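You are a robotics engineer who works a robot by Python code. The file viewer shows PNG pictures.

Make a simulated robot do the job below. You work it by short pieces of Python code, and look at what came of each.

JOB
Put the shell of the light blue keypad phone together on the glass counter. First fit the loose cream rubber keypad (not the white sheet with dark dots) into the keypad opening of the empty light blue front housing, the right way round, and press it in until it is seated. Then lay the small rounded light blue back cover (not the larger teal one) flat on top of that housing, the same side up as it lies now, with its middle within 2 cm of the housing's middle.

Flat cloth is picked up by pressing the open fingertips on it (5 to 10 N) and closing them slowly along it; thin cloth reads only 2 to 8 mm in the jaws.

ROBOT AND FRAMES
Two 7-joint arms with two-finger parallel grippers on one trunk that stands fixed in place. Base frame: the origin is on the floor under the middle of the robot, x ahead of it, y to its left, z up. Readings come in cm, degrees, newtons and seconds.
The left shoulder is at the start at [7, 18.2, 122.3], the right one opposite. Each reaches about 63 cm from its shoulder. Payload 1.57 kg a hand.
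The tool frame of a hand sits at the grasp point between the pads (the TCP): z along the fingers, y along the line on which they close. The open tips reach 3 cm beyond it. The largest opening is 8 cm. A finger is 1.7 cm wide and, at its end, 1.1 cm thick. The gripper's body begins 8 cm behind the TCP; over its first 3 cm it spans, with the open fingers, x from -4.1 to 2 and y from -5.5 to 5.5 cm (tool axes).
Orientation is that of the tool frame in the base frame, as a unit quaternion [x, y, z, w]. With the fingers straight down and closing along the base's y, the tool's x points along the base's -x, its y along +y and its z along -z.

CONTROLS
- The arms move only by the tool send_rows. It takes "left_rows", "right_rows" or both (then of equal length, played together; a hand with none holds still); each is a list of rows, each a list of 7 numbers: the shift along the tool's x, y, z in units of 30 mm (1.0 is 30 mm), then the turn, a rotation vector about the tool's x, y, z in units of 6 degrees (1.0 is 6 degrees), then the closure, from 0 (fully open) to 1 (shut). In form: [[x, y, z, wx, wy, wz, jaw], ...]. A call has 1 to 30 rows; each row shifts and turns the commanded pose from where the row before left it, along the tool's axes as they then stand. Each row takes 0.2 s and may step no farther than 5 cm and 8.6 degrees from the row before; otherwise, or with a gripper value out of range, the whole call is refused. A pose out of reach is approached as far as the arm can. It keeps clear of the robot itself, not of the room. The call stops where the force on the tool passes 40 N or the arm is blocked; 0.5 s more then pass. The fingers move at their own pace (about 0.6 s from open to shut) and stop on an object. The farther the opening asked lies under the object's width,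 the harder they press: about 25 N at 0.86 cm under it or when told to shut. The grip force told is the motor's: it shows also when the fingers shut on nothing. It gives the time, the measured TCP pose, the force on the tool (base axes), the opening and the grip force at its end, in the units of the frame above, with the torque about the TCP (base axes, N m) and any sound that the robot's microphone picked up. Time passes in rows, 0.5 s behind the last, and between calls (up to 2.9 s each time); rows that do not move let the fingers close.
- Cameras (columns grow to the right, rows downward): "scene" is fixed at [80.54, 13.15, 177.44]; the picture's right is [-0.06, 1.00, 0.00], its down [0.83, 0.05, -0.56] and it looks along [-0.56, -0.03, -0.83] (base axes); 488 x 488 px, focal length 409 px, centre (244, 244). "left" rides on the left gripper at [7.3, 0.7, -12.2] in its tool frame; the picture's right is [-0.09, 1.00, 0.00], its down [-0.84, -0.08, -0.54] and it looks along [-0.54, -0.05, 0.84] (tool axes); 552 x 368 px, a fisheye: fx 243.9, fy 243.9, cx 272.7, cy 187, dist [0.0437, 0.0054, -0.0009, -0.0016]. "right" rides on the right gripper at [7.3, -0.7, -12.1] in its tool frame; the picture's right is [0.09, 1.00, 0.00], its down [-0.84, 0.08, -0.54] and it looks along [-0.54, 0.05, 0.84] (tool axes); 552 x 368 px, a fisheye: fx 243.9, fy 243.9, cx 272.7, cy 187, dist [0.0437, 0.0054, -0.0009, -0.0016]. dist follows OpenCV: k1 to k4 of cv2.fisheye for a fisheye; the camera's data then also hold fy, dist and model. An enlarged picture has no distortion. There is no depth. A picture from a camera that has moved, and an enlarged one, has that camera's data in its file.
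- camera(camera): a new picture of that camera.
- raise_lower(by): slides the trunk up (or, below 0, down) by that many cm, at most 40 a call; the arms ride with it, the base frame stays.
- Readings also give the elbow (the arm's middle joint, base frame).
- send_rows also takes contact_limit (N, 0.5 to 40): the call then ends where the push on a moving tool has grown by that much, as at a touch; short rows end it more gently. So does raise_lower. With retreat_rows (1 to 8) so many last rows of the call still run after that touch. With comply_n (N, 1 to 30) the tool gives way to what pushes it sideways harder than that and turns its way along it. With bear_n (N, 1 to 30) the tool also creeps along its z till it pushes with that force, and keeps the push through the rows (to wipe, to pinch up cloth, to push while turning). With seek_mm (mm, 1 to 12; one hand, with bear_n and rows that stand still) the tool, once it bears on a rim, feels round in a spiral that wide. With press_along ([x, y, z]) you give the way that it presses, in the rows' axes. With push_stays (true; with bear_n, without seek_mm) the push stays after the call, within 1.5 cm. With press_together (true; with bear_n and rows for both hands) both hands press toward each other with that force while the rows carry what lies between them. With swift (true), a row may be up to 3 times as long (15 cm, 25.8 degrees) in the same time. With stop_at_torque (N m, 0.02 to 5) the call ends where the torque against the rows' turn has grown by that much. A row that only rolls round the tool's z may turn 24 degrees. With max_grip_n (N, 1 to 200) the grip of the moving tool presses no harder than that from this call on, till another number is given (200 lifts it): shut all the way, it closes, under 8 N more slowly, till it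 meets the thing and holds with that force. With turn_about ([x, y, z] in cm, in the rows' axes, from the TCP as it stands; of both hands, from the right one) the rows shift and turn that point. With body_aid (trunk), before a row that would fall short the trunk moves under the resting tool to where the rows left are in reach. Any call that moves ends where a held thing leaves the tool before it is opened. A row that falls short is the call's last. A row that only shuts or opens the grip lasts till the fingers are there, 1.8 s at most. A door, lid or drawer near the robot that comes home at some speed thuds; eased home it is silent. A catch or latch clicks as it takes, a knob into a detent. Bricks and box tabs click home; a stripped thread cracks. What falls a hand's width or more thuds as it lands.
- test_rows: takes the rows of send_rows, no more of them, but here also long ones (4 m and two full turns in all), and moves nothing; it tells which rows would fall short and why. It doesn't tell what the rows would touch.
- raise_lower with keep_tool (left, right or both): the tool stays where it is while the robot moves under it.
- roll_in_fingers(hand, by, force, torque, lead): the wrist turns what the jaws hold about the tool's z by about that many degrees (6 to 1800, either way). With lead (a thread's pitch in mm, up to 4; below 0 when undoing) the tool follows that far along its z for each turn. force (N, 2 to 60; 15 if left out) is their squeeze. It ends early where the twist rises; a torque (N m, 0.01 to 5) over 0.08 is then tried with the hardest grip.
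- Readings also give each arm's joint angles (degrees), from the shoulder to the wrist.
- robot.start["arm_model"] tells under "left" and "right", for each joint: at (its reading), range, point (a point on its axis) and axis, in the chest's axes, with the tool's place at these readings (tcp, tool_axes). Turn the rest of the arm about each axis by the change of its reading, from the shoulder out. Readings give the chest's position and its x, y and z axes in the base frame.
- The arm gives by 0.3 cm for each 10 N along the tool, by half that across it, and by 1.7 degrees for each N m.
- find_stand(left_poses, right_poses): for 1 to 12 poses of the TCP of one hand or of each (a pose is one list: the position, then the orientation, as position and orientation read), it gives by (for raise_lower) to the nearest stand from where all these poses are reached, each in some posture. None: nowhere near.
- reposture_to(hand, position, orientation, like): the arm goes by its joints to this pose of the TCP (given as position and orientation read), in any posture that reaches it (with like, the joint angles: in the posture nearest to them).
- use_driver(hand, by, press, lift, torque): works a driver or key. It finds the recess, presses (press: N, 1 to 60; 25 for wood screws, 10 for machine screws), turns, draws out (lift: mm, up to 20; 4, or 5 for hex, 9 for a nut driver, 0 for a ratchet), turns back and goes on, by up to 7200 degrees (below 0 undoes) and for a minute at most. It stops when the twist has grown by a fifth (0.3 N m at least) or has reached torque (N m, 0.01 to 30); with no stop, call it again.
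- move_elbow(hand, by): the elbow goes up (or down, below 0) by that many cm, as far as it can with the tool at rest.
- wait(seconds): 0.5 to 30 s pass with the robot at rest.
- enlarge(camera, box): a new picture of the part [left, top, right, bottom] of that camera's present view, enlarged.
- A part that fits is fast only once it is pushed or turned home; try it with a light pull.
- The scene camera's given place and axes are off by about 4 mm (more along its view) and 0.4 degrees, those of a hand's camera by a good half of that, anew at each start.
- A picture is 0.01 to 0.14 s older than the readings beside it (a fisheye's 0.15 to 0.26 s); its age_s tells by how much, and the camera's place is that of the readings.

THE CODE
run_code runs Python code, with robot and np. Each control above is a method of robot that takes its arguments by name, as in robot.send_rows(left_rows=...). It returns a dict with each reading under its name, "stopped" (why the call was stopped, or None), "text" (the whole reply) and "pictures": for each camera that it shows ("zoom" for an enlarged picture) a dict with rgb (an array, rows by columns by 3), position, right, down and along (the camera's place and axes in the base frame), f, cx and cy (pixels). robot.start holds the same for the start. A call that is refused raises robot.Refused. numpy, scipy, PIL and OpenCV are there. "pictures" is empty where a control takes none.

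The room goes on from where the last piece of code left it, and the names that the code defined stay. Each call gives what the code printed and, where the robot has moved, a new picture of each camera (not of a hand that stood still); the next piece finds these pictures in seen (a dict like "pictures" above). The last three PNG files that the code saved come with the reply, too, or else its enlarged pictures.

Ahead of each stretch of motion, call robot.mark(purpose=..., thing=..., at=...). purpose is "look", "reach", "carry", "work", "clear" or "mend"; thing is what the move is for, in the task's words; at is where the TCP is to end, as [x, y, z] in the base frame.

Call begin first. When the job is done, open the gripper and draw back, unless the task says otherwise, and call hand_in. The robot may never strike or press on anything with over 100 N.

Request:
begin()

```text
The code runs in /workdir/runs/start0.
t: 0.0
left_position: [25.51, 34.88, 116.04]
left_orientation: [-0.001, 1.0, 0.0, 0.0]
left_force: [-0.8, 0.5, -0.1]
left_wrist_torque: [-0.02, 0.0, 0.0]
left_finger_gap: 8.0
left_gripper_force: 0.1
left_joint angles: [20.1, 117.4, -2.3, 106.2, 120.5, -100.0, 13.5]
left_elbow: [6.08, 37.27, 132.38]
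right_position: [34.69, -25.1, 120.0]
right_orientation: [0.0, 1.0, 0.0, -0.001]
right_force: [0.2, 0.1, 0.7]
right_wrist_torque: [0.0, -0.03, -0.03]
right_finger_gap: 8.01
right_gripper_force: 0.0
right_joint angles: [129.5, 52.5, -97.6, 85.4, -67.0, 115.2, -143.5]
right_elbow: [19.02, -33.88, 131.52]
trunk travel left (down, up): [-86.0, 8.0]
chest position: [0.31, 0.09, 122.17]
chest axes: [[1.0, 0.0, -0.0018], [0.0, 1.0, -0.0005], [0.0018, 0.0005, 1.0]]
at 0 s; pictures: scene, right, left
```

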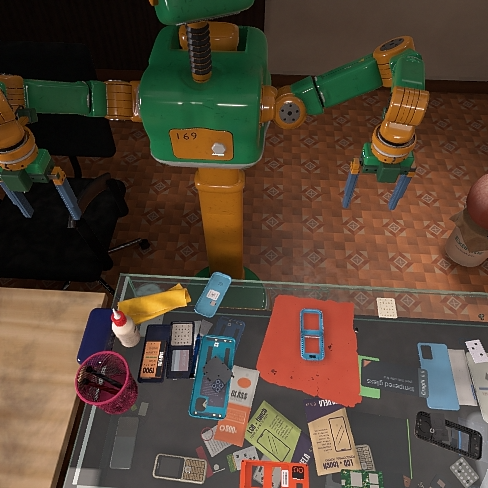

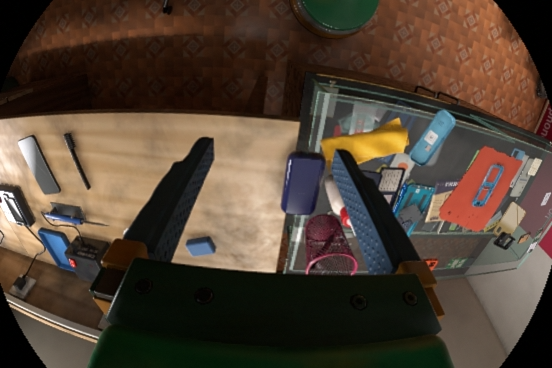

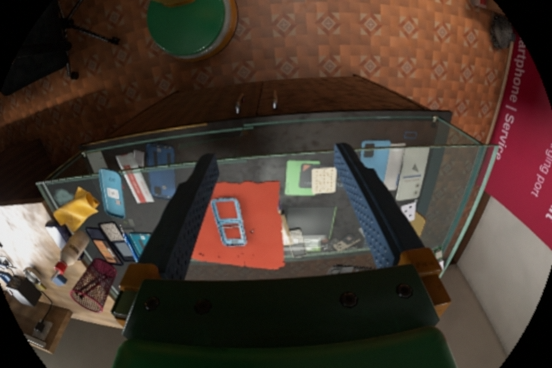

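```python
from PIL import Image
import cv2
print(robot.start.keys())
print(robot.start['arm_model'])
def zoom(cam, box, name):
    r = robot.enlarge(camera=cam, box=box)
    p = r['pictures']['zoom']
    Image.fromarray(p['rgb']).save(name)
    return p
Z={}
Z['h']=zoom('scene',[275,295,355,375],'h.png')
Z['k']=zoom('scene',[357,278,417,338],'k.png')
Z['all']=zoom('scene',[140,255,300,415],'all.png')
for k,p in Z.items(): print(k,{a:(b if a!='rgb' else b.shape) for a,b in p.items()})
```

```text
dict_keys(['stopped', 'text', 't', 'left_position', 'left_orientation', 'left_force', 'left_wrist_torque', 'left_finger_gap', 'left_gripper_force', 'left_joint angles', 'left_elbow', 'right_position', 'right_orientation', 'right_force', 'right_wrist_torque', 'right_finger_gap', 'right_gripper_force', 'right_joint angles', 'right_elbow', 'trunk travel left (down, up)', 'chest position', 'chest axes', 'pictures', 'arm_model'])
{'left': {'at': [20.08, 117.4, -2.35, 106.17, 120.51, -100.05, 13.52], 'range': [[-66.0, 170.0], [-23.0, 147.0], [-147.0, 147.0], [2.0, 144.0], [-164.0, 164.0], [-115.0, 115.0], [-172.0, 172.0]], 'point': [[6.78, 12.92, 0.0], [6.78, 18.15, 0.0], [5.75, 23.96, 2.83], [5.45, 37.57, 10.14], [11.87, 38.02, 12.41], [24.99, 34.87, 14.85], [25.01, 34.88, 9.35]], 'axis': [[0.0, -1.0, -0.0005], [0.9386, -0.0002, 0.3449], [0.1587, -0.8876, -0.4323], [0.2675, 0.4602, -0.8466], [-0.957, 0.2292, -0.1779], [-0.2325, -0.9726, -0.0025], [-0.0039, -0.0016, 1.0]], 'slides': [False, False, False, False, False, False, False], 'tcp': [25.07, 34.91, -6.15], 'tool_axes': [[-1.0, -0.0013, -0.0039], [-0.0013, 1.0, 0.0016], [0.0039, 0.0016, -1.0]]}, 'right': {'at': [129.51, 52.49, -97.61, 85.43, -67.04, 115.22, -143.48], 'range': [[-66.0, 170.0], [-23.0, 147.0], [-147.0, 147.0], [2.0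, 144.0], [-164.0, 164.0], [-115.0, 115.0], [-172.0, 172.0]], 'point': [[6.79, -13.04, -0.01], [6.79, -18.26, -0.02], [9.86, -23.46, 2.52], [18.57, -34.24, 9.35], [24.18, -32.65, 12.91], [34.12, -25.27, 18.8], [34.15, -25.27, 13.3]], 'axis': [[0.0, -1.0, -0.0005], [0.6376, 0.0004, -0.7703], [0.469, -0.7935, 0.3878], [-0.551, 0.0803, 0.8306], [0.7254, 0.5381, 0.4292], [-0.5948, 0.8039, -0.0027], [0.0043, -0.0001, -1.0]], 'slides': [False, False, False, False, False, False, False], 'tcp': [34.21, -25.27, -2.2], 'tool_axes': [[-1.0, 0.0004, -0.0043], [0.0004, 1.0, -0.0001], [0.0043, -0.0001, -1.0]]}}
h {'position': array([ 80.54,  13.15, 177.44]), 'right': array([-0.0583,  0.9983,  0.    ]), 'down': array([ 0.8275,  0.0483, -0.5594]), 'along': array([-0.5585, -0.0326, -0.8289]), 'f': 2497.3, 'cx': -189.1, 'cy': -311.1, 'age_s': 0.026, 'rgb': (488, 488, 3)}
k {'position': array([ 80.54,  13.15, 177.44]), 'right': array([-0.0583,  0.9983,  0.    ]), 'down': array([ 0.8275,  0.0483, -0.5594]), 'along': array([-0.5585, -0.0326, -0.8289]), 'f': 3329.7, 'cx': -919.1, 'cy': -276.5, 'age_s': 0.026, 'rgb': (488, 488, 3)}
all {'position': array([ 80.54,  13.15, 177.44]), 'right': array([-0.0583,  0.9983,  0.    ]), 'down': array([ 0.8275,  0.0483, -0.5594]), 'along': array([-0.5585, -0.0326, -0.8289]), 'f': 1248.7, 'cx': 317.2, 'cy': -33.6, 'age_s': 0.026, 'rgb': (488, 488, 3)}
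at 0 s; pictures: h.png, k.png, all.png
```

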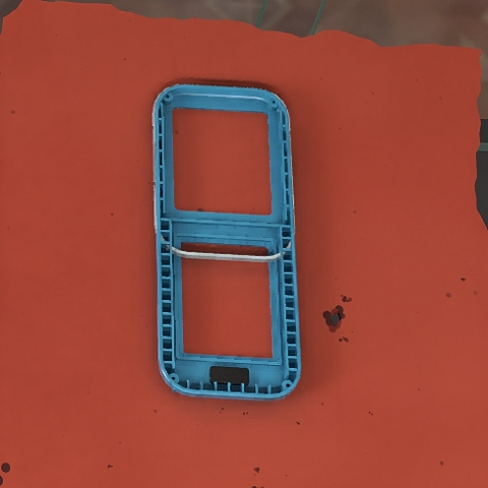

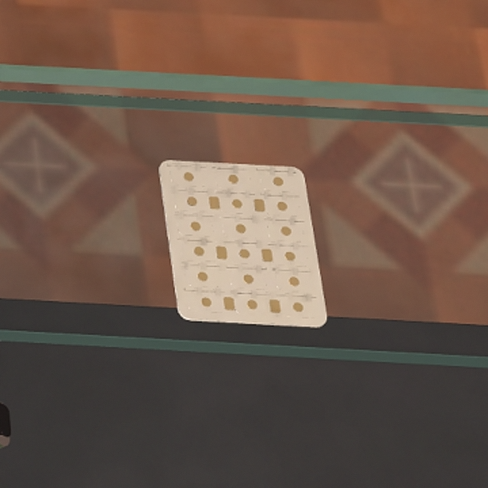

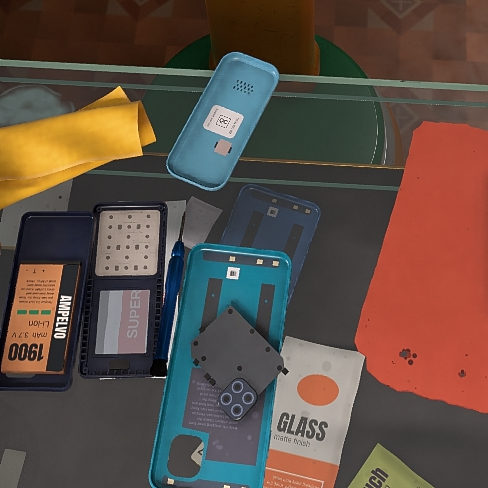

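```python
Z['lk']=zoom('left',[299,156,349,206],'lk.png')
Z['lh']=zoom('left',[194,186,264,256],'lh.png')
Z['o']=zoom('scene',[155,312,215,382],'o.png')
for k in ['lk','lh','o']: p=Z[k];print(k,{a:(b if a!='rgb' else b.shape) for a,b in p.items()})
for k,p in robot.start['pictures'].items(): print(k,{a:(b if a!='rgb' else b.shape) for a,b in p.items()})
```

```text
lk {'position': array([ 18.27,  35.7 , 128.27]), 'right': array([0.0914, 0.9958, 0.0012]), 'down': array([ 0.8374, -0.0775,  0.5411]), 'along': array([ 0.539 , -0.0485, -0.8409]), 'f': 2059.2, 'cx': -168.9, 'cy': 328.4, 'age_s': 0.198, 'rgb': (552, 552, 3)}
lh {'position': array([ 18.27,  35.7 , 128.27]), 'right': array([0.0914, 0.9958, 0.0012]), 'down': array([ 0.8374, -0.0775,  0.5411]), 'along': array([ 0.539 , -0.0485, -0.8409]), 'f': 1809.9, 'cx': 616.8, 'cy': 9.0, 'age_s': 0.198, 'rgb': (552, 552, 3)}
o {'position': array([ 80.54,  13.15, 177.44]), 'right': array([-0.0583,  0.9983,  0.    ]), 'down': array([ 0.8275,  0.0483, -0.5594]), 'along': array([-0.5585, -0.0326, -0.8289]), 'f': 2854.1, 'cx': 655.3, 'cy': -474.1, 'age_s': 0.026, 'rgb': (488, 488, 3)}
scene {'position': array([ 80.54,  13.15, 177.44]), 'right': array([-0.0583,  0.9983,  0.    ]), 'down': array([ 0.8275,  0.0483, -0.5594]), 'along': array([-0.5585, -0.0326, -0.8289]), 'f': 409.4, 'cx': 244.0, 'cy': 244.0, 'age_s': 0.026, 'rgb': (488, 488, 3)}
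right {'position': array([ 27.58, -25.85, 132.17]), 'right': array([-9.220e-02,  9.958e-01, -7.000e-04]), 'down': array([0.8359, 0.0777, 0.5433]), 'along': array([ 0.541 ,  0.0494, -0.8396]), 'f': 243.9, 'cx': 272.7, 'cy': 187.0, 'fy': 243.9, 'dist': array([ 0.0437,  0.0054, -0.0009, -0.0016]), 'model': 'fisheye', 'age_s': 0.192, 'rgb': (368, 552, 3)}
left {'position': array([ 18.27,  35.7 , 128.27]), 'right': array([0.0914, 0.9958, 0.0012]), 'down': array([ 0.8374, -0.0775,  0.5411]), 'along': array([ 0.539 , -0.0485, -0.8409]), 'f': 243.9, 'cx': 272.7, 'cy': 187.0, 'fy': 243.9, 'dist': array([ 0.0437,  0.0054, -0.0009, -0.0016]), 'model': 'fisheye', 'age_s': 0.198, 'rgb': (368, 552, 3)}
at 0 s; pictures: lk.png, lh.png, o.png
```

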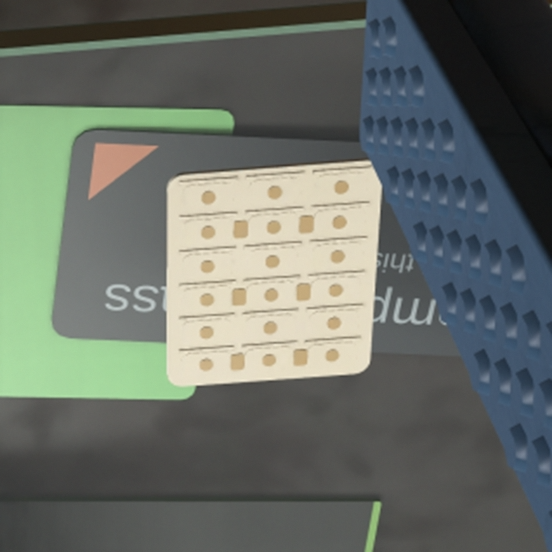

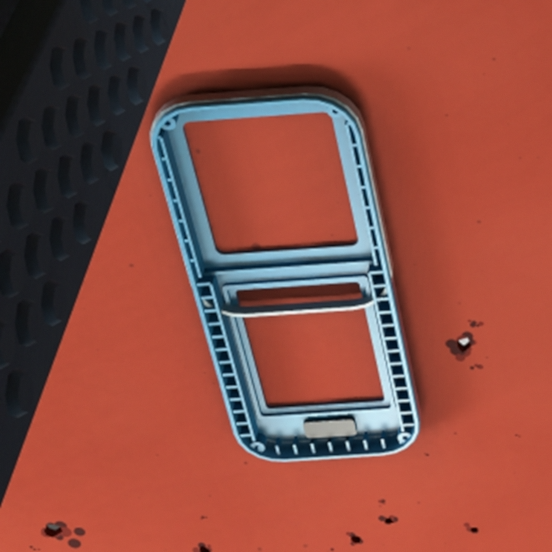

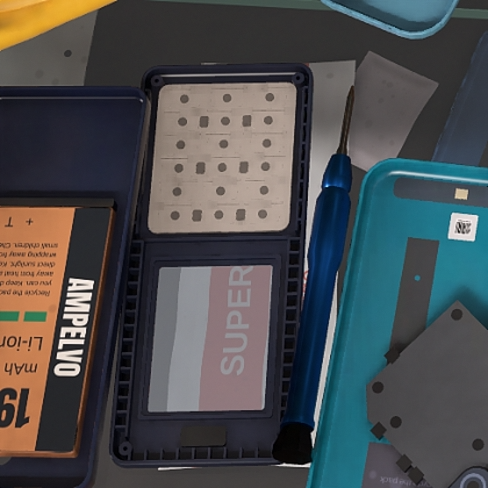

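```python
Z['h2']=zoom('scene',[296,304,332,340],'h2.png')
Z['lh2']=zoom('left',[208,192,250,234],'lh2.png')
Z['rh']=zoom('right',[465,158,517,210],'rh.png')
for k in ['h2','lh2','rh']:
    im=Image.fromarray(Z[k]['rgb']).resize((1000,1000),Image.LANCZOS); im.save(k+'.png'); print(Z[k]['rgb'].shape)
```

```text
(488, 488, 3)
(552, 552, 3)
(552, 552, 3)
at 0 s; pictures: h2.png, lh2.png, rh.png
```

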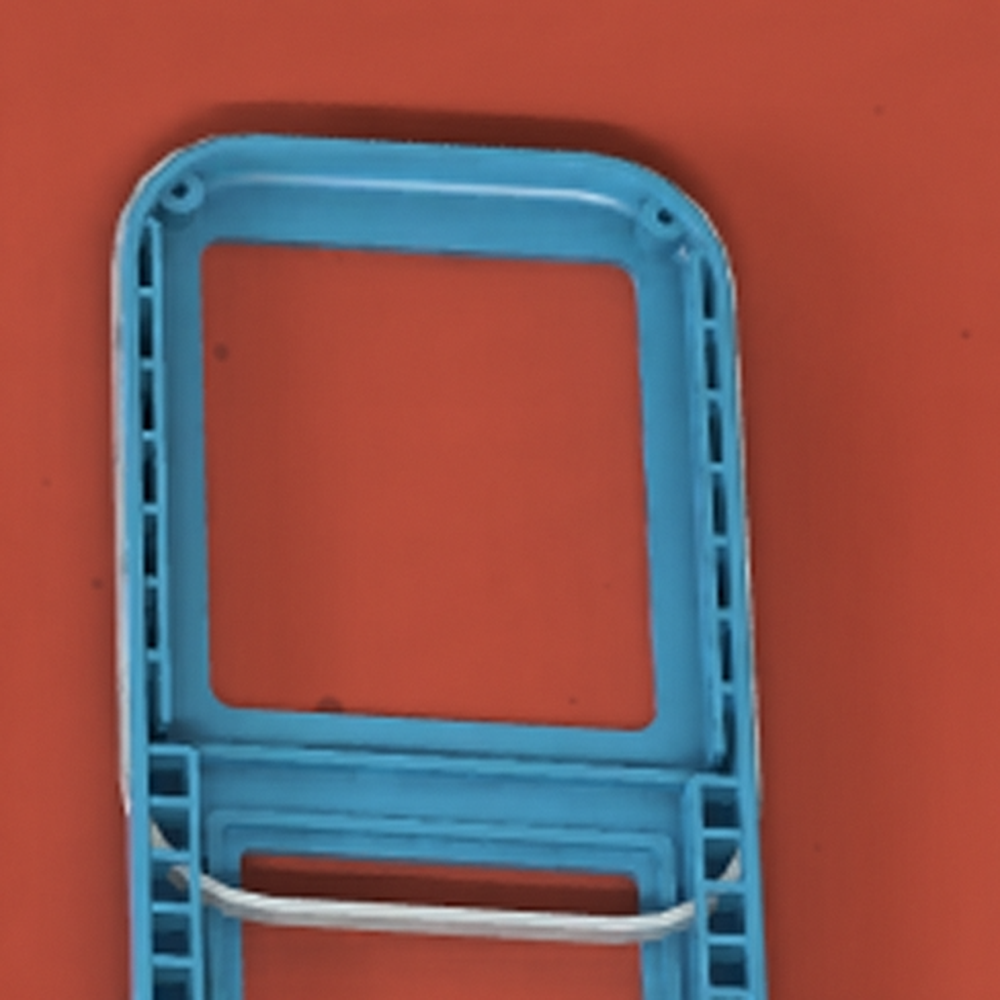

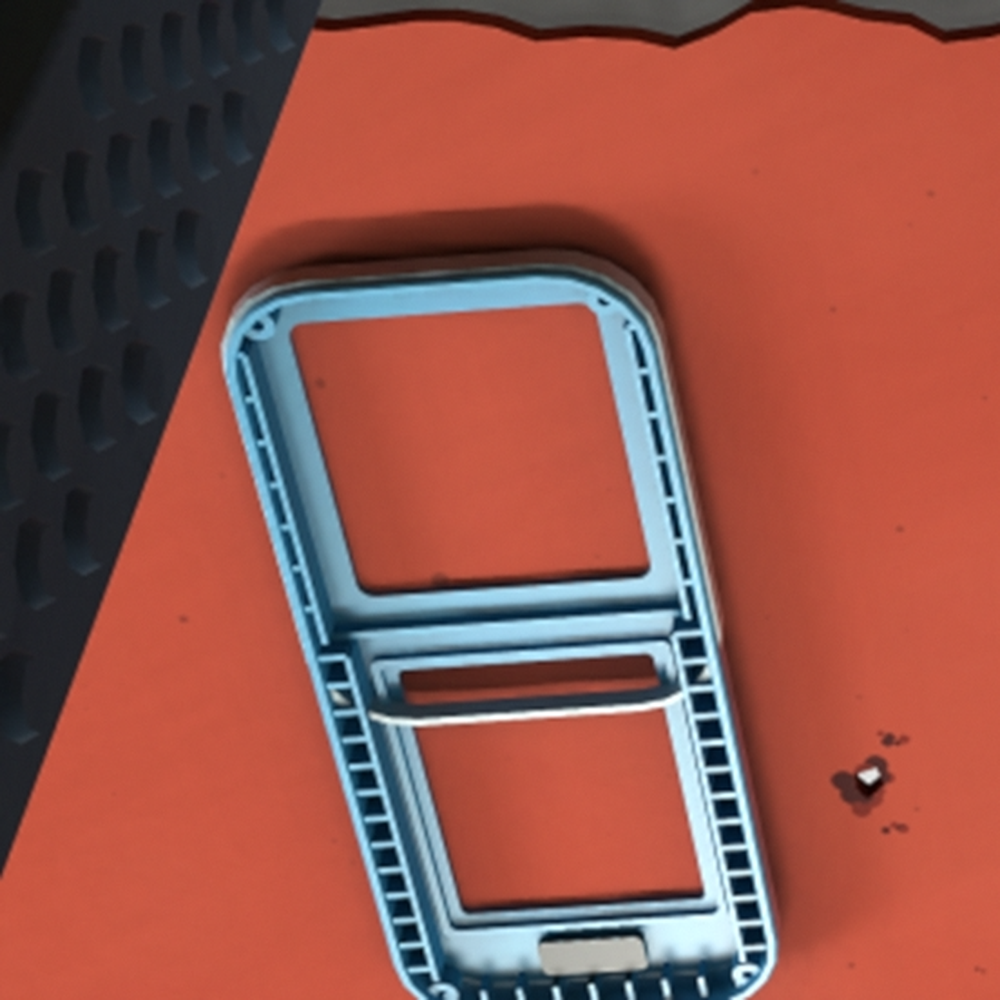

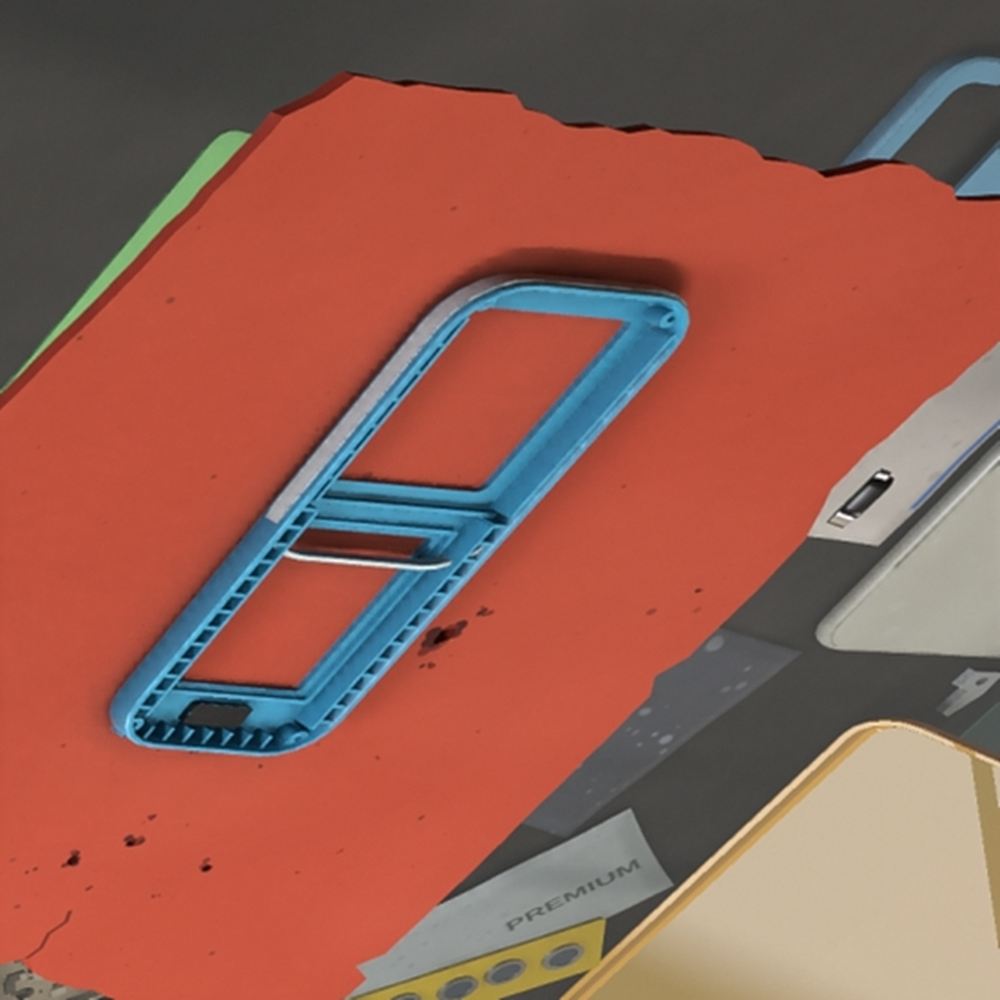

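```python
def ray(p,u,v):
    if p.get('model')=='fisheye':
        K=np.array([[p['f'],0,p['cx']],[0,p['fy'],p['cy']],[0,0,1]])
        x,y=cv2.fisheye.undistortPoints(np.array([[[u,v]]],float),K,np.array(p['dist']))[0,0]
    else:
        x,y=(u-p['cx'])/p['f'],(v-p['cy'])/p['f']
    d=np.array(p['along'])+x*np.array(p['right'])+y*np.array(p['down'])
    return np.array(p['position'],float),d/np.linalg.norm(d)
def onz(p,u,v,z):
    o,d=ray(p,u,v); return o+d*(z-o[2])/d[2]
def tri(obs):
    A=np.zeros((3,3));b=np.zeros(3);R=[]
    for p,u,v in obs:
        o,d=ray(p,u,v);M=np.eye(3)-np.outer(d,d);A+=M;b+=M@o;R.append((o,M))
    X=np.linalg.solve(A,b)
    return X,[round(float(np.linalg.norm(M@(X-o))),2) for o,M in R]
def proj(p,X):
    X=np.atleast_2d(X)-np.array(p['position'])
    c=np.stack([X@np.array(p['right']),X@np.array(p['down']),X@np.array(p['along'])],-1)
    x=c[...,0]/c[...,2];y=c[...,1]/c[...,2]
    if p.get('model')=='fisheye':
        r=np.hypot(x,y);t=np.arctan(r);k=p['dist']
        td=t*(1+k[0]*t**2+k[1]*t**4+k[2]*t**6+k[3]*t**8);s=td/np.maximum(r,1e-9);x=x*s;y=y*s
    return np.stack([x*p['f']+p['cx'],y*p['f']+p['cy']],-1)
np.set_printoptions(precision=2,suppress=True)
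kd=[((188,177),(208,197)),((278,181),(341,187)),((206,302),(206,364)),((298,307),(332,355))]
for a,b in kd: print('kp',tri([(Z['k'],*a),(Z['lk'],*b)]))
s1=.488;s2=.552
hc=[((201,239),(291,324),(478,308)),((635,265),(594,302),(630,321)),((212,707),(361,594),(328,480)),((657,731),(652,575),(483,491)),((221,352),(320,383),None)]
for a,b,c in hc:
    o=[(Z['h2'],a[0]*s1,a[1]*s1),(Z['lh2'],b[0]*s2,b[1]*s2)]
    print('h',tri(o), tri(o+[(Z['rh'],c[0]*s2,c[1]*s2)]) if c else '', tri(o[1:]+[(Z['rh'],c[0]*s2,c[1]*s2)]) if c else '')
```

```text
kp (array([37.8 , 41.17, 94.29]), [0.08, 0.08])
kp (array([37.79, 43.64, 94.31]), [0.07, 0.07])
kp (array([41.56, 41.15, 94.35]), [0.09, 0.09])
kp (array([41.57, 43.62, 94.35]), [0.07, 0.07])
h (array([42.04, 23.74, 94.67]), [0.19, 0.19]) (array([41.78, 23.95, 95.2 ]), [0.53, 0.26, 0.5]) (array([41.34, 23.92, 95.66]), [0.05, 0.05])
h (array([42.07, 27.15, 94.65]), [0.18, 0.18]) (array([41.82, 27.3 , 95.11]), [0.48, 0.25, 0.46]) (array([41.39, 27.21, 95.56]), [0.03, 0.03])
h (array([45.96, 23.71, 94.7 ]), [0.2, 0.2]) (array([45.71, 23.91, 95.15]), [0.48, 0.29, 0.46]) (array([45.25, 23.84, 95.58]), [0.07, 0.07])
h (array([45.98, 27.14, 94.7 ]), [0.18, 0.18]) (array([45.71, 27.3 , 95.13]), [0.47, 0.26, 0.46]) (array([45.25, 27.19, 95.57]), [0.04, 0.04])
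h (array([42.95, 23.87, 94.58]), [0.21, 0.21])
at 0 s; pictures: none, as the robot has not moved
```

```python
def rect(p,cx,cy,z,half=4,n=800,grid=True):
    # picture: right = +y, down = +x
    s=np.linspace(-half,half,n,endpoint=False)+half/n
    Y,X=np.meshgrid(cy+s,cx+s)
    P=np.stack([X,Y,np.full_like(X,z)],-1).reshape(-1,3)
    uv=proj(p,P).reshape(n,n,2).astype(np.float32)-0.5
    im=cv2.remap(p['rgb'],uv[...,0],uv[...,1],cv2.INTER_CUBIC)
    if grid:
        for g in range(int(np.ceil(cy-half)),int(cy+half)+1):
            c=int((g-cy+half)/(2*half)*n);cv2.line(im,(c,0),(c,12),(255,255,0),1);cv2.putText(im,str(g),(c+2,24),0,.4,(255,255,0),1)
        for g in range(int(np.ceil(cx-half)),int(cx+half)+1):
            c=int((g-cx+half)/(2*half)*n);cv2.line(im,(0,c),(12,c),(255,255,0),1);cv2.putText(im,str(g),(14,c+4),0,.4,(255,255,0),1)
    return im
def save(name,*ims): Image.fromarray(np.hstack(ims)).save(name)
save('a.png',rect(Z['k'],39.7,42.4,94.33,4,640),rect(Z['h2'],44,25.4,94.67,4,640))
Z['c']=zoom('scene',[185,266,241,322],'c.png')
Z['rc']=zoom('right',[400,105,464,169],'rc.png')
```

```text
at 0 s; pictures: a.png, c.png, rc.png
```

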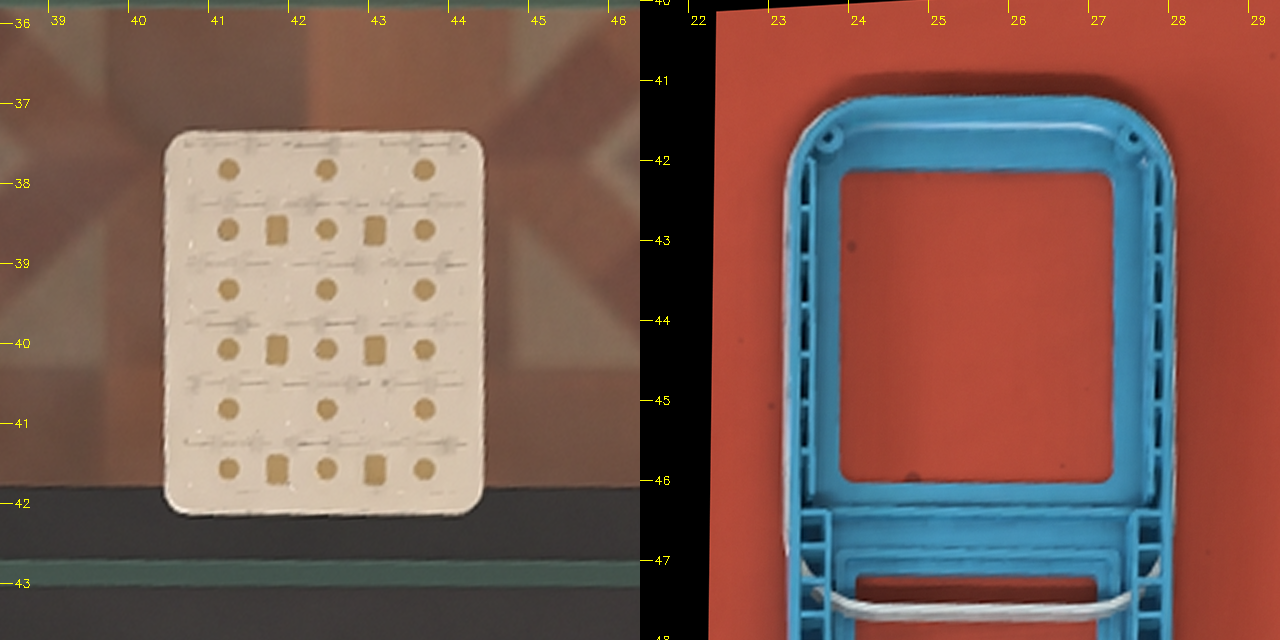

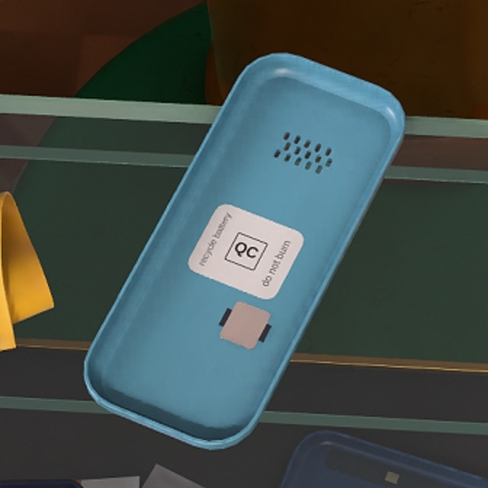

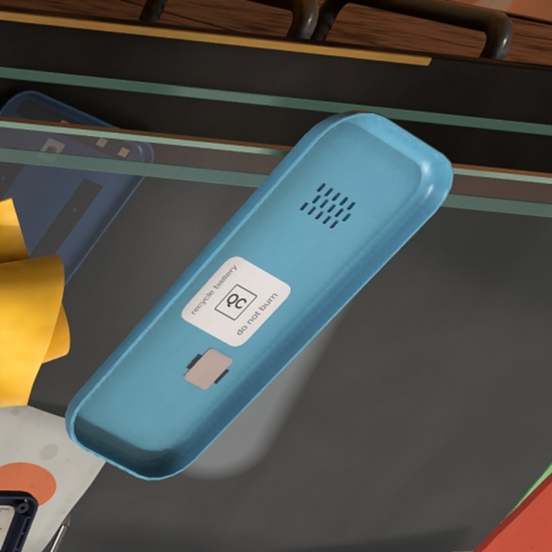

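```python
S=robot.start['pictures']
print(proj(S['right'],[39.2,42.4,95]), proj(S['left'],[39.2,42.4,95]))
Z['rest']=zoom('scene',[388,320,488,420],'rest.png')
u,v=proj(S['right'],[39.2,42.4,95])[0]
try:
    Z['rk']=zoom('right',[int(min(u+12,552))-24,int(v)-12,int(min(u+12,552)),int(v)+12],'rk.png')
except Exception as e: print(e)
save('a.png',rect(Z['o'],46.5,-2.0,95,6,900))
print(robot.find_stand(left_poses=[[39.3,42.4,97.9,0,1,0,0],[39.3,42.4,105,0,1,0,0],[43.5,25.5,98.5,0,1,0,0],[46.5,25.5,99,0,1,0,0],[39,5,98,0,1,0,0]])['text'])
```

```text
[[533.83 166.79]] [[325.49 180.85]]
by: None
at 0 s; pictures: scene, rest.png, rk.png, a.png
```

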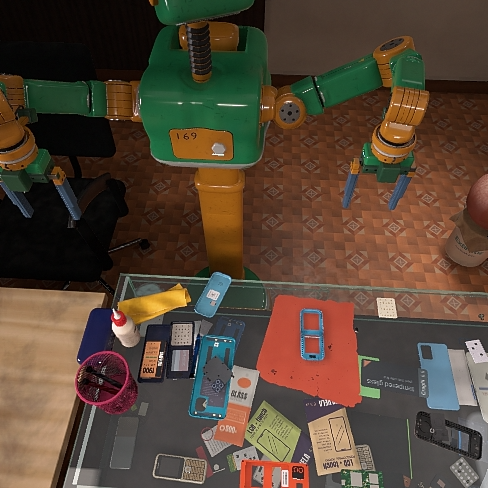

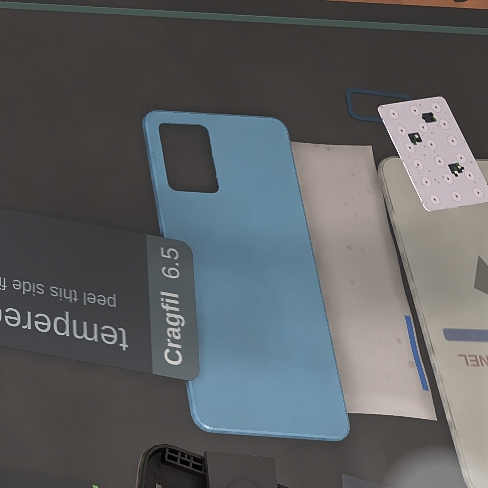

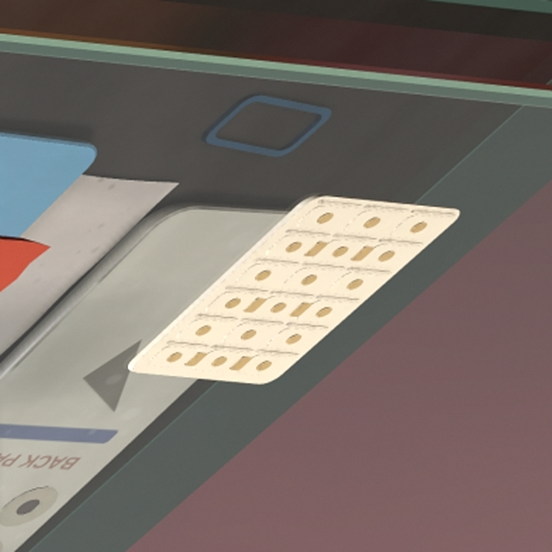

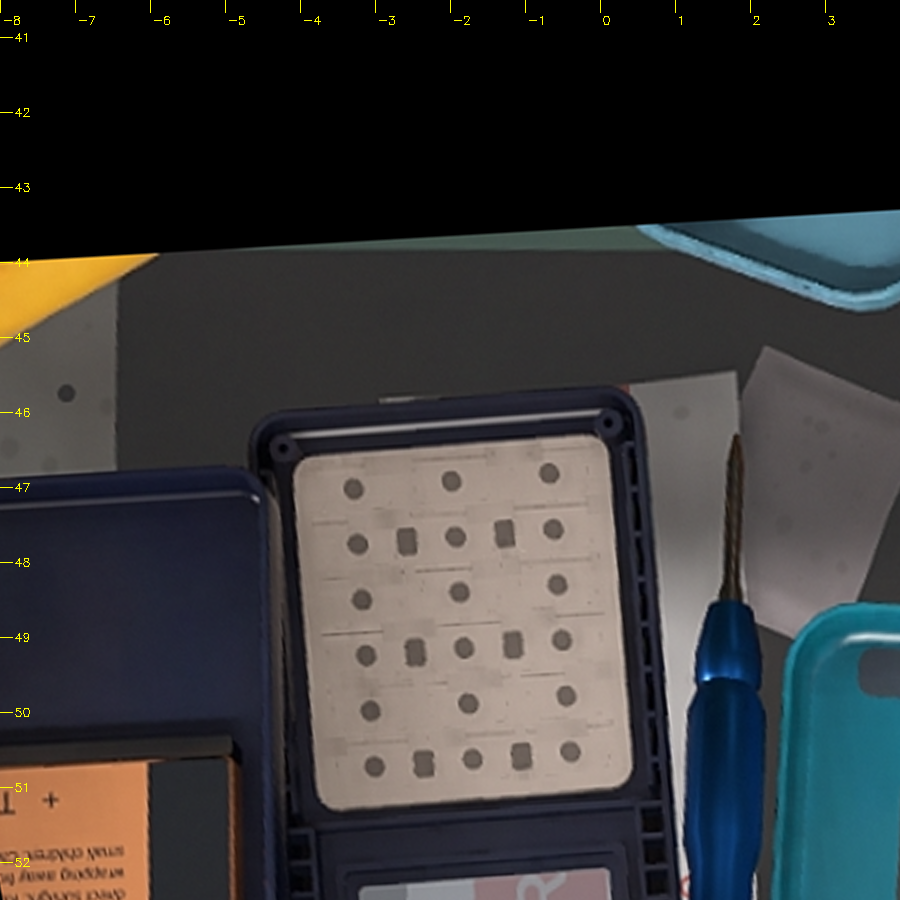

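```python
for P in [[39.3,42.4,97.9],[39.3,42.4,105],[43.5,25.5,98.5],[46.5,25.5,99],[39,5,98]]:
    print(P,robot.find_stand(left_poses=[P+[0,1,0,0]])['text'])
print(tri([(Z['lk'],208,197),(Z['rk'],325,217)]),tri([(Z['lk'],332,355),(Z['rk'],264,366)]))
X=tri([(Z['lk'],272,261),(Z['rk'],309,280)])[0];print(X)
save('a.png',rect(Z['rk'],X[0]+.4,X[1],X[2],3,600),rect(Z['lk'],X[0]+.4,X[1],X[2],3,600))
from scipy.spatial.transform import Rotation as Rot
def mkrow(p0,R0,p1,R1,jaw):
    return list(R0.inv().apply(np.array(p1,float)-np.array(p0,float))/3)+list(np.degrees((R0.inv()*R1).as_rotvec())/6)+[jaw]
p0=np.array(robot.start['left_position']);R0=Rot.from_quat(robot.start['left_orientation']);RD=Rot.from_quat([0,1,0,0])
W=[[39.3,42.4,105],[39.3,42.4,97.9],[39.3,42.4,102],[43.5,25.5,102],[43.5,25.5,98.5],[43.5,25.5,103],[39,5,103],[39,5,98],[46.5,25.5,103],[46.5,25.5,99]]
rows=[];p,R=p0,R0
for w in W: rows.append(mkrow(p,R,w,RD,0));p,R=w,RD
print(robot.test_rows(left_rows=rows)['text'])
```

```text
[39.3, 42.4, 97.9] by: None
[39.3, 42.4, 105] by: None
[43.5, 25.5, 98.5] by: 0.0
[46.5, 25.5, 99] by: None
[39, 5, 98] by: 0.0
(array([37.13, 40.91, 95.46]), [0.03, 0.03]) (array([40.86, 43.3 , 95.45]), [0.06, 0.06])
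[38.63 42.11 95.46]
left hand would fall short: row 7, 8, 9, 10 (row 7: joint 1, 2 at its end (1 is at the shoulder); short by 12.5 cm and 0.0 degrees; another posture of the arm reaches the last pose; with body_aid the robot looks for a place from which the rows are in reach)
at 0 s; pictures: scene, a.png
```

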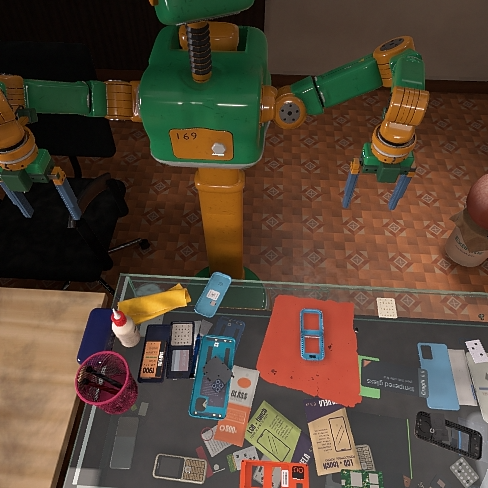

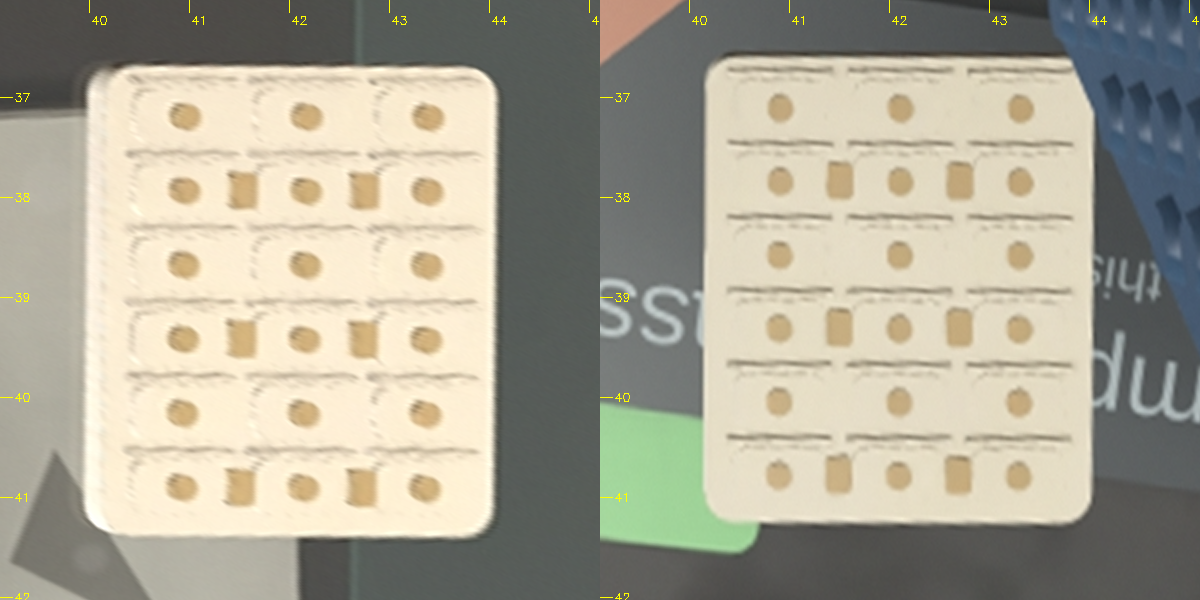

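```python
from scipy.optimize import least_squares
AM=robot.start['arm_model']['left']
CP=np.array(robot.start['chest position']);CA=np.array(robot.start['chest axes']).T
def fk(q):
    R=np.eye(3);t=np.zeros(3);el=None
    for i in range(7):
        a=np.array(AM['axis'][i]);a/=np.linalg.norm(a);pt=np.array(AM['point'][i])
        if i==3: el=R@pt+t
        Ri=Rot.from_rotvec(a*np.radians(q[i]-AM['at'][i])).as_matrix()
        t=R@(pt-Ri@pt)+t;R=R@Ri
    return CP+CA@(R@np.array(AM['tcp'])+t),Rot.from_matrix(CA@R@np.array(AM['tool_axes']).T),CP+CA@el
rg=np.array(AM['range'])
def ik(P,Rt,q0,w=0.002):
    def f(q):
        p,R,_=fk(q);return np.r_[p-P,np.degrees((Rt.inv()*R).as_rotvec())*.5,w*(q-q0)]
    r=least_squares(f,np.clip(q0,rg[:,0]+1,rg[:,1]-1),bounds=(rg[:,0],rg[:,1]));return r.x,np.linalg.norm(r.fun[:6])
qs=np.array(robot.start['left_joint angles']);print(fk(qs)[0])
rng=np.random.default_rng(0)
for P in ([39,5,98],[38,42.1,106]):
    sols=[]
    for i in range(40):
        q0=rng.uniform(rg[:,0],rg[:,1]);q,e=ik(np.array(P),RD,q0)
        if e<.1 and q[5]<0: sols.append(q)
    print(P)
    for q in sorted(sols,key=lambda q:q[2]):
        path=np.array([fk(qs+(q-qs)*s)[0] for s in np.linspace(0,1,21)])
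        lin=np.linspace(path[0],path[-1],21)
        print(q.round(0),fk(q)[2],'dev',np.linalg.norm(path-lin,axis=1).max().round(1),'minz',path[:,2].min().round(1))
```

```text
[ 25.4   34.98 115.98]
[39, 5, 98]
[ 118.   -1. -144.   82.  138.  -50.   49.] [ 27.19  16.5  130.8 ] dev 12.8 minz 97.4
[  92.   16. -102.   82.   94.  -79.   65.] [ 28.69  22.09 122.59] dev 6.4 minz 97.9
[ 84.  17. -89.  82.  84. -88.  65.] [ 28.53  22.34 119.83] dev 7.5 minz 97.8
[  68.   13.  -66.   82.   66. -104.   61.] [ 27.62  21.3  115.01] dev 9.6 minz 97.0
[  62.   10.  -56.   82.   57. -111.   57.] [ 26.98  20.22 113.09] dev 10.6 minz 96.6
[  58.    7.  -49.   82.   49. -115.   54.] [ 26.43  19.19 111.81] dev 11.3 minz 96.2
[  58.    7.  -49.   82.   49. -115.   54.] [ 26.43  19.19 111.81] dev 11.3 minz 96.2
[  58.    7.  -49.   82.   49. -115.   54.] [ 26.43  19.19 111.81] dev 11.3 minz 96.2
[38, 42.1, 106]
[ 119.   60. -128.   55.  108.  -88.  -10.] [ 18.55  36.34 126.92] dev 7.9 minz 102.1
[ 117.   61. -123.   55.  106.  -90.  -10.] [ 18.53  36.46 126.51] dev 7.3 minz 102.4
[  71.   56.  -33.   55.   55. -115.  -14.] [ 20.24  35.64 119.65] dev 5.4 minz 106.0
[  71.   56.  -33.   55.   55. -115.  -14.] [ 20.24  35.64 119.64] dev 5.4 minz 106.0
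[-48. 142.  -9.  55. 161. -70. -29.] [ 21.11  31.99 131.94] dev 2.2 minz 106.0
[-51. 127.  25.  55. 127. -80. -15.] [ 19.08  35.16 129.32] dev 2.1 minz 106.0
[-57. 122.  43.  55. 114. -85. -12.] [ 18.65  36.04 127.73] dev 3.1 minz 106.0
[  79.   18.   52.   55.  -55. -115.  -61.] [ 27.25  26.55 119.64] dev 20.5 minz 106.0
[-64. 118.  59.  55. 104. -90. -10.] [ 18.51  36.51 126.33] dev 4.1 minz 106.0
[ 126.   25.  145.   55. -164.  -70.  -45.] [ 23.75  28.58 132.02] dev 46.4 minz 96.7
at 0 s; pictures: none, as the robot has not moved
```

```python
for j3 in (-50,-65,-80,-95):
    q,e=ik(np.array([38.6,42.1,105.]),RD,np.array([90,62,j3,50,80,-100,-10.]),w=np.array([1,1,30,1,1,1,1])*.001)
    path=np.array([fk(qs+(q-qs)*s)[0] for s in np.linspace(0,1,11)])
    tilt=[np.degrees((RD.inv()*fk(qs+(q-qs)*s)[1]).magnitude()) for s in np.linspace(0,1,11)]
    print(q.round(0),round(e,3),'dev',np.linalg.norm(path-np.linspace(path[0],path[-1],11),axis=1).max().round(1),'minz',path[:,2].min().round(1),'tilt',round(max(tilt)))
```

```text
[  77.   58.  -50.   52.   66. -108.  -12.] 0.0 dev 4.7 minz 104.8 tilt 14
[  84.   61.  -65.   52.   75. -104.  -11.] 0.0 dev 4.3 minz 104.4 tilt 16
[  92.   62.  -80.   52.   84. -100.  -10.] 0.0 dev 4.3 minz 103.8 tilt 18
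[100.  62. -95.  52.  91. -96. -10.] 0.0 dev 4.9 minz 103.1 tilt 21
at 0 s; pictures: none, as the robot has not moved
```

```python
robot.mark(purpose='reach',thing='cream rubber keypad',at=[38.8,42.1,104.5])
r=robot.reposture_to(hand='left',position=[38.8,42.1,104.5],orientation=[0,1,0,0],like=[88,61,-73,50,80,-101,-10])
print(r['text']);last=r
```

```text
t: 2.9
left_position: [38.79, 42.12, 104.53]
left_orientation: [-0.001, 1.0, 0.001, 0.001]
left_force: [0.3, 0.2, 0.6]
left_wrist_torque: [0.0, 0.0, 0.02]
left_finger_gap: 8.0
left_gripper_force: 0.1
left_joint angles: [84.7, 61.4, -68.5, 53.1, 77.6, -101.5, -10.0]
left_elbow: [19.46, 36.6, 122.04]
right_position: [34.68, -25.08, 120.02]
right_orientation: [0.0, 1.0, 0.0, -0.001]
right_force: [-0.3, 0.3, -0.5]
right_wrist_torque: [0.0, 0.02, -0.02]
right_finger_gap: 8.01
right_gripper_force: 0.1
right_joint angles: [129.5, 52.6, -97.4, 85.7, -67.0, 115.4, -143.3]
right_elbow: [19.02, -33.88, 131.52]
trunk travel left (down, up): [-86.0, 8.0]
chest position: [0.26, 0.06, 122.36]
chest axes: [[1.0, 0.0, -0.0025], [0.0, 1.0, -0.0007], [0.0025, 0.0007, 1.0]]
at 3 s; pictures: scene, left
```

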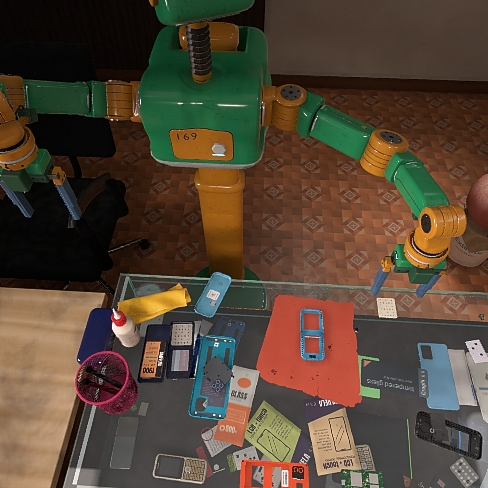

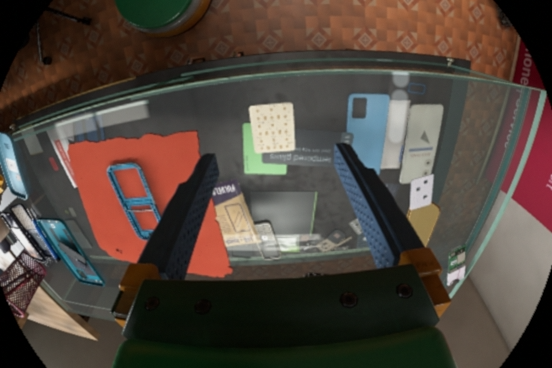

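```python
P1=last;S1=seen
Z['lk1']=zoom('left',[238,93,308,163],'lk1.png')
Z['lh1']=zoom('left',[92,155,176,239],'lh1.png')
Z['lf1']=zoom('left',[185,70,365,250],'lf1.png')
Z['sf1']=zoom('scene',[366,250,446,330],'sf1.png')
save('a.png',Z['lk1']['rgb'],Z['lh1']['rgb'])
for k in ['lf1','sf1']: Image.fromarray(Z[k]['rgb']).resize((1000,1000),Image.LANCZOS).save(k+'.png')
```

```text
at 3 s; pictures: a.png, lf1.png, sf1.png
```

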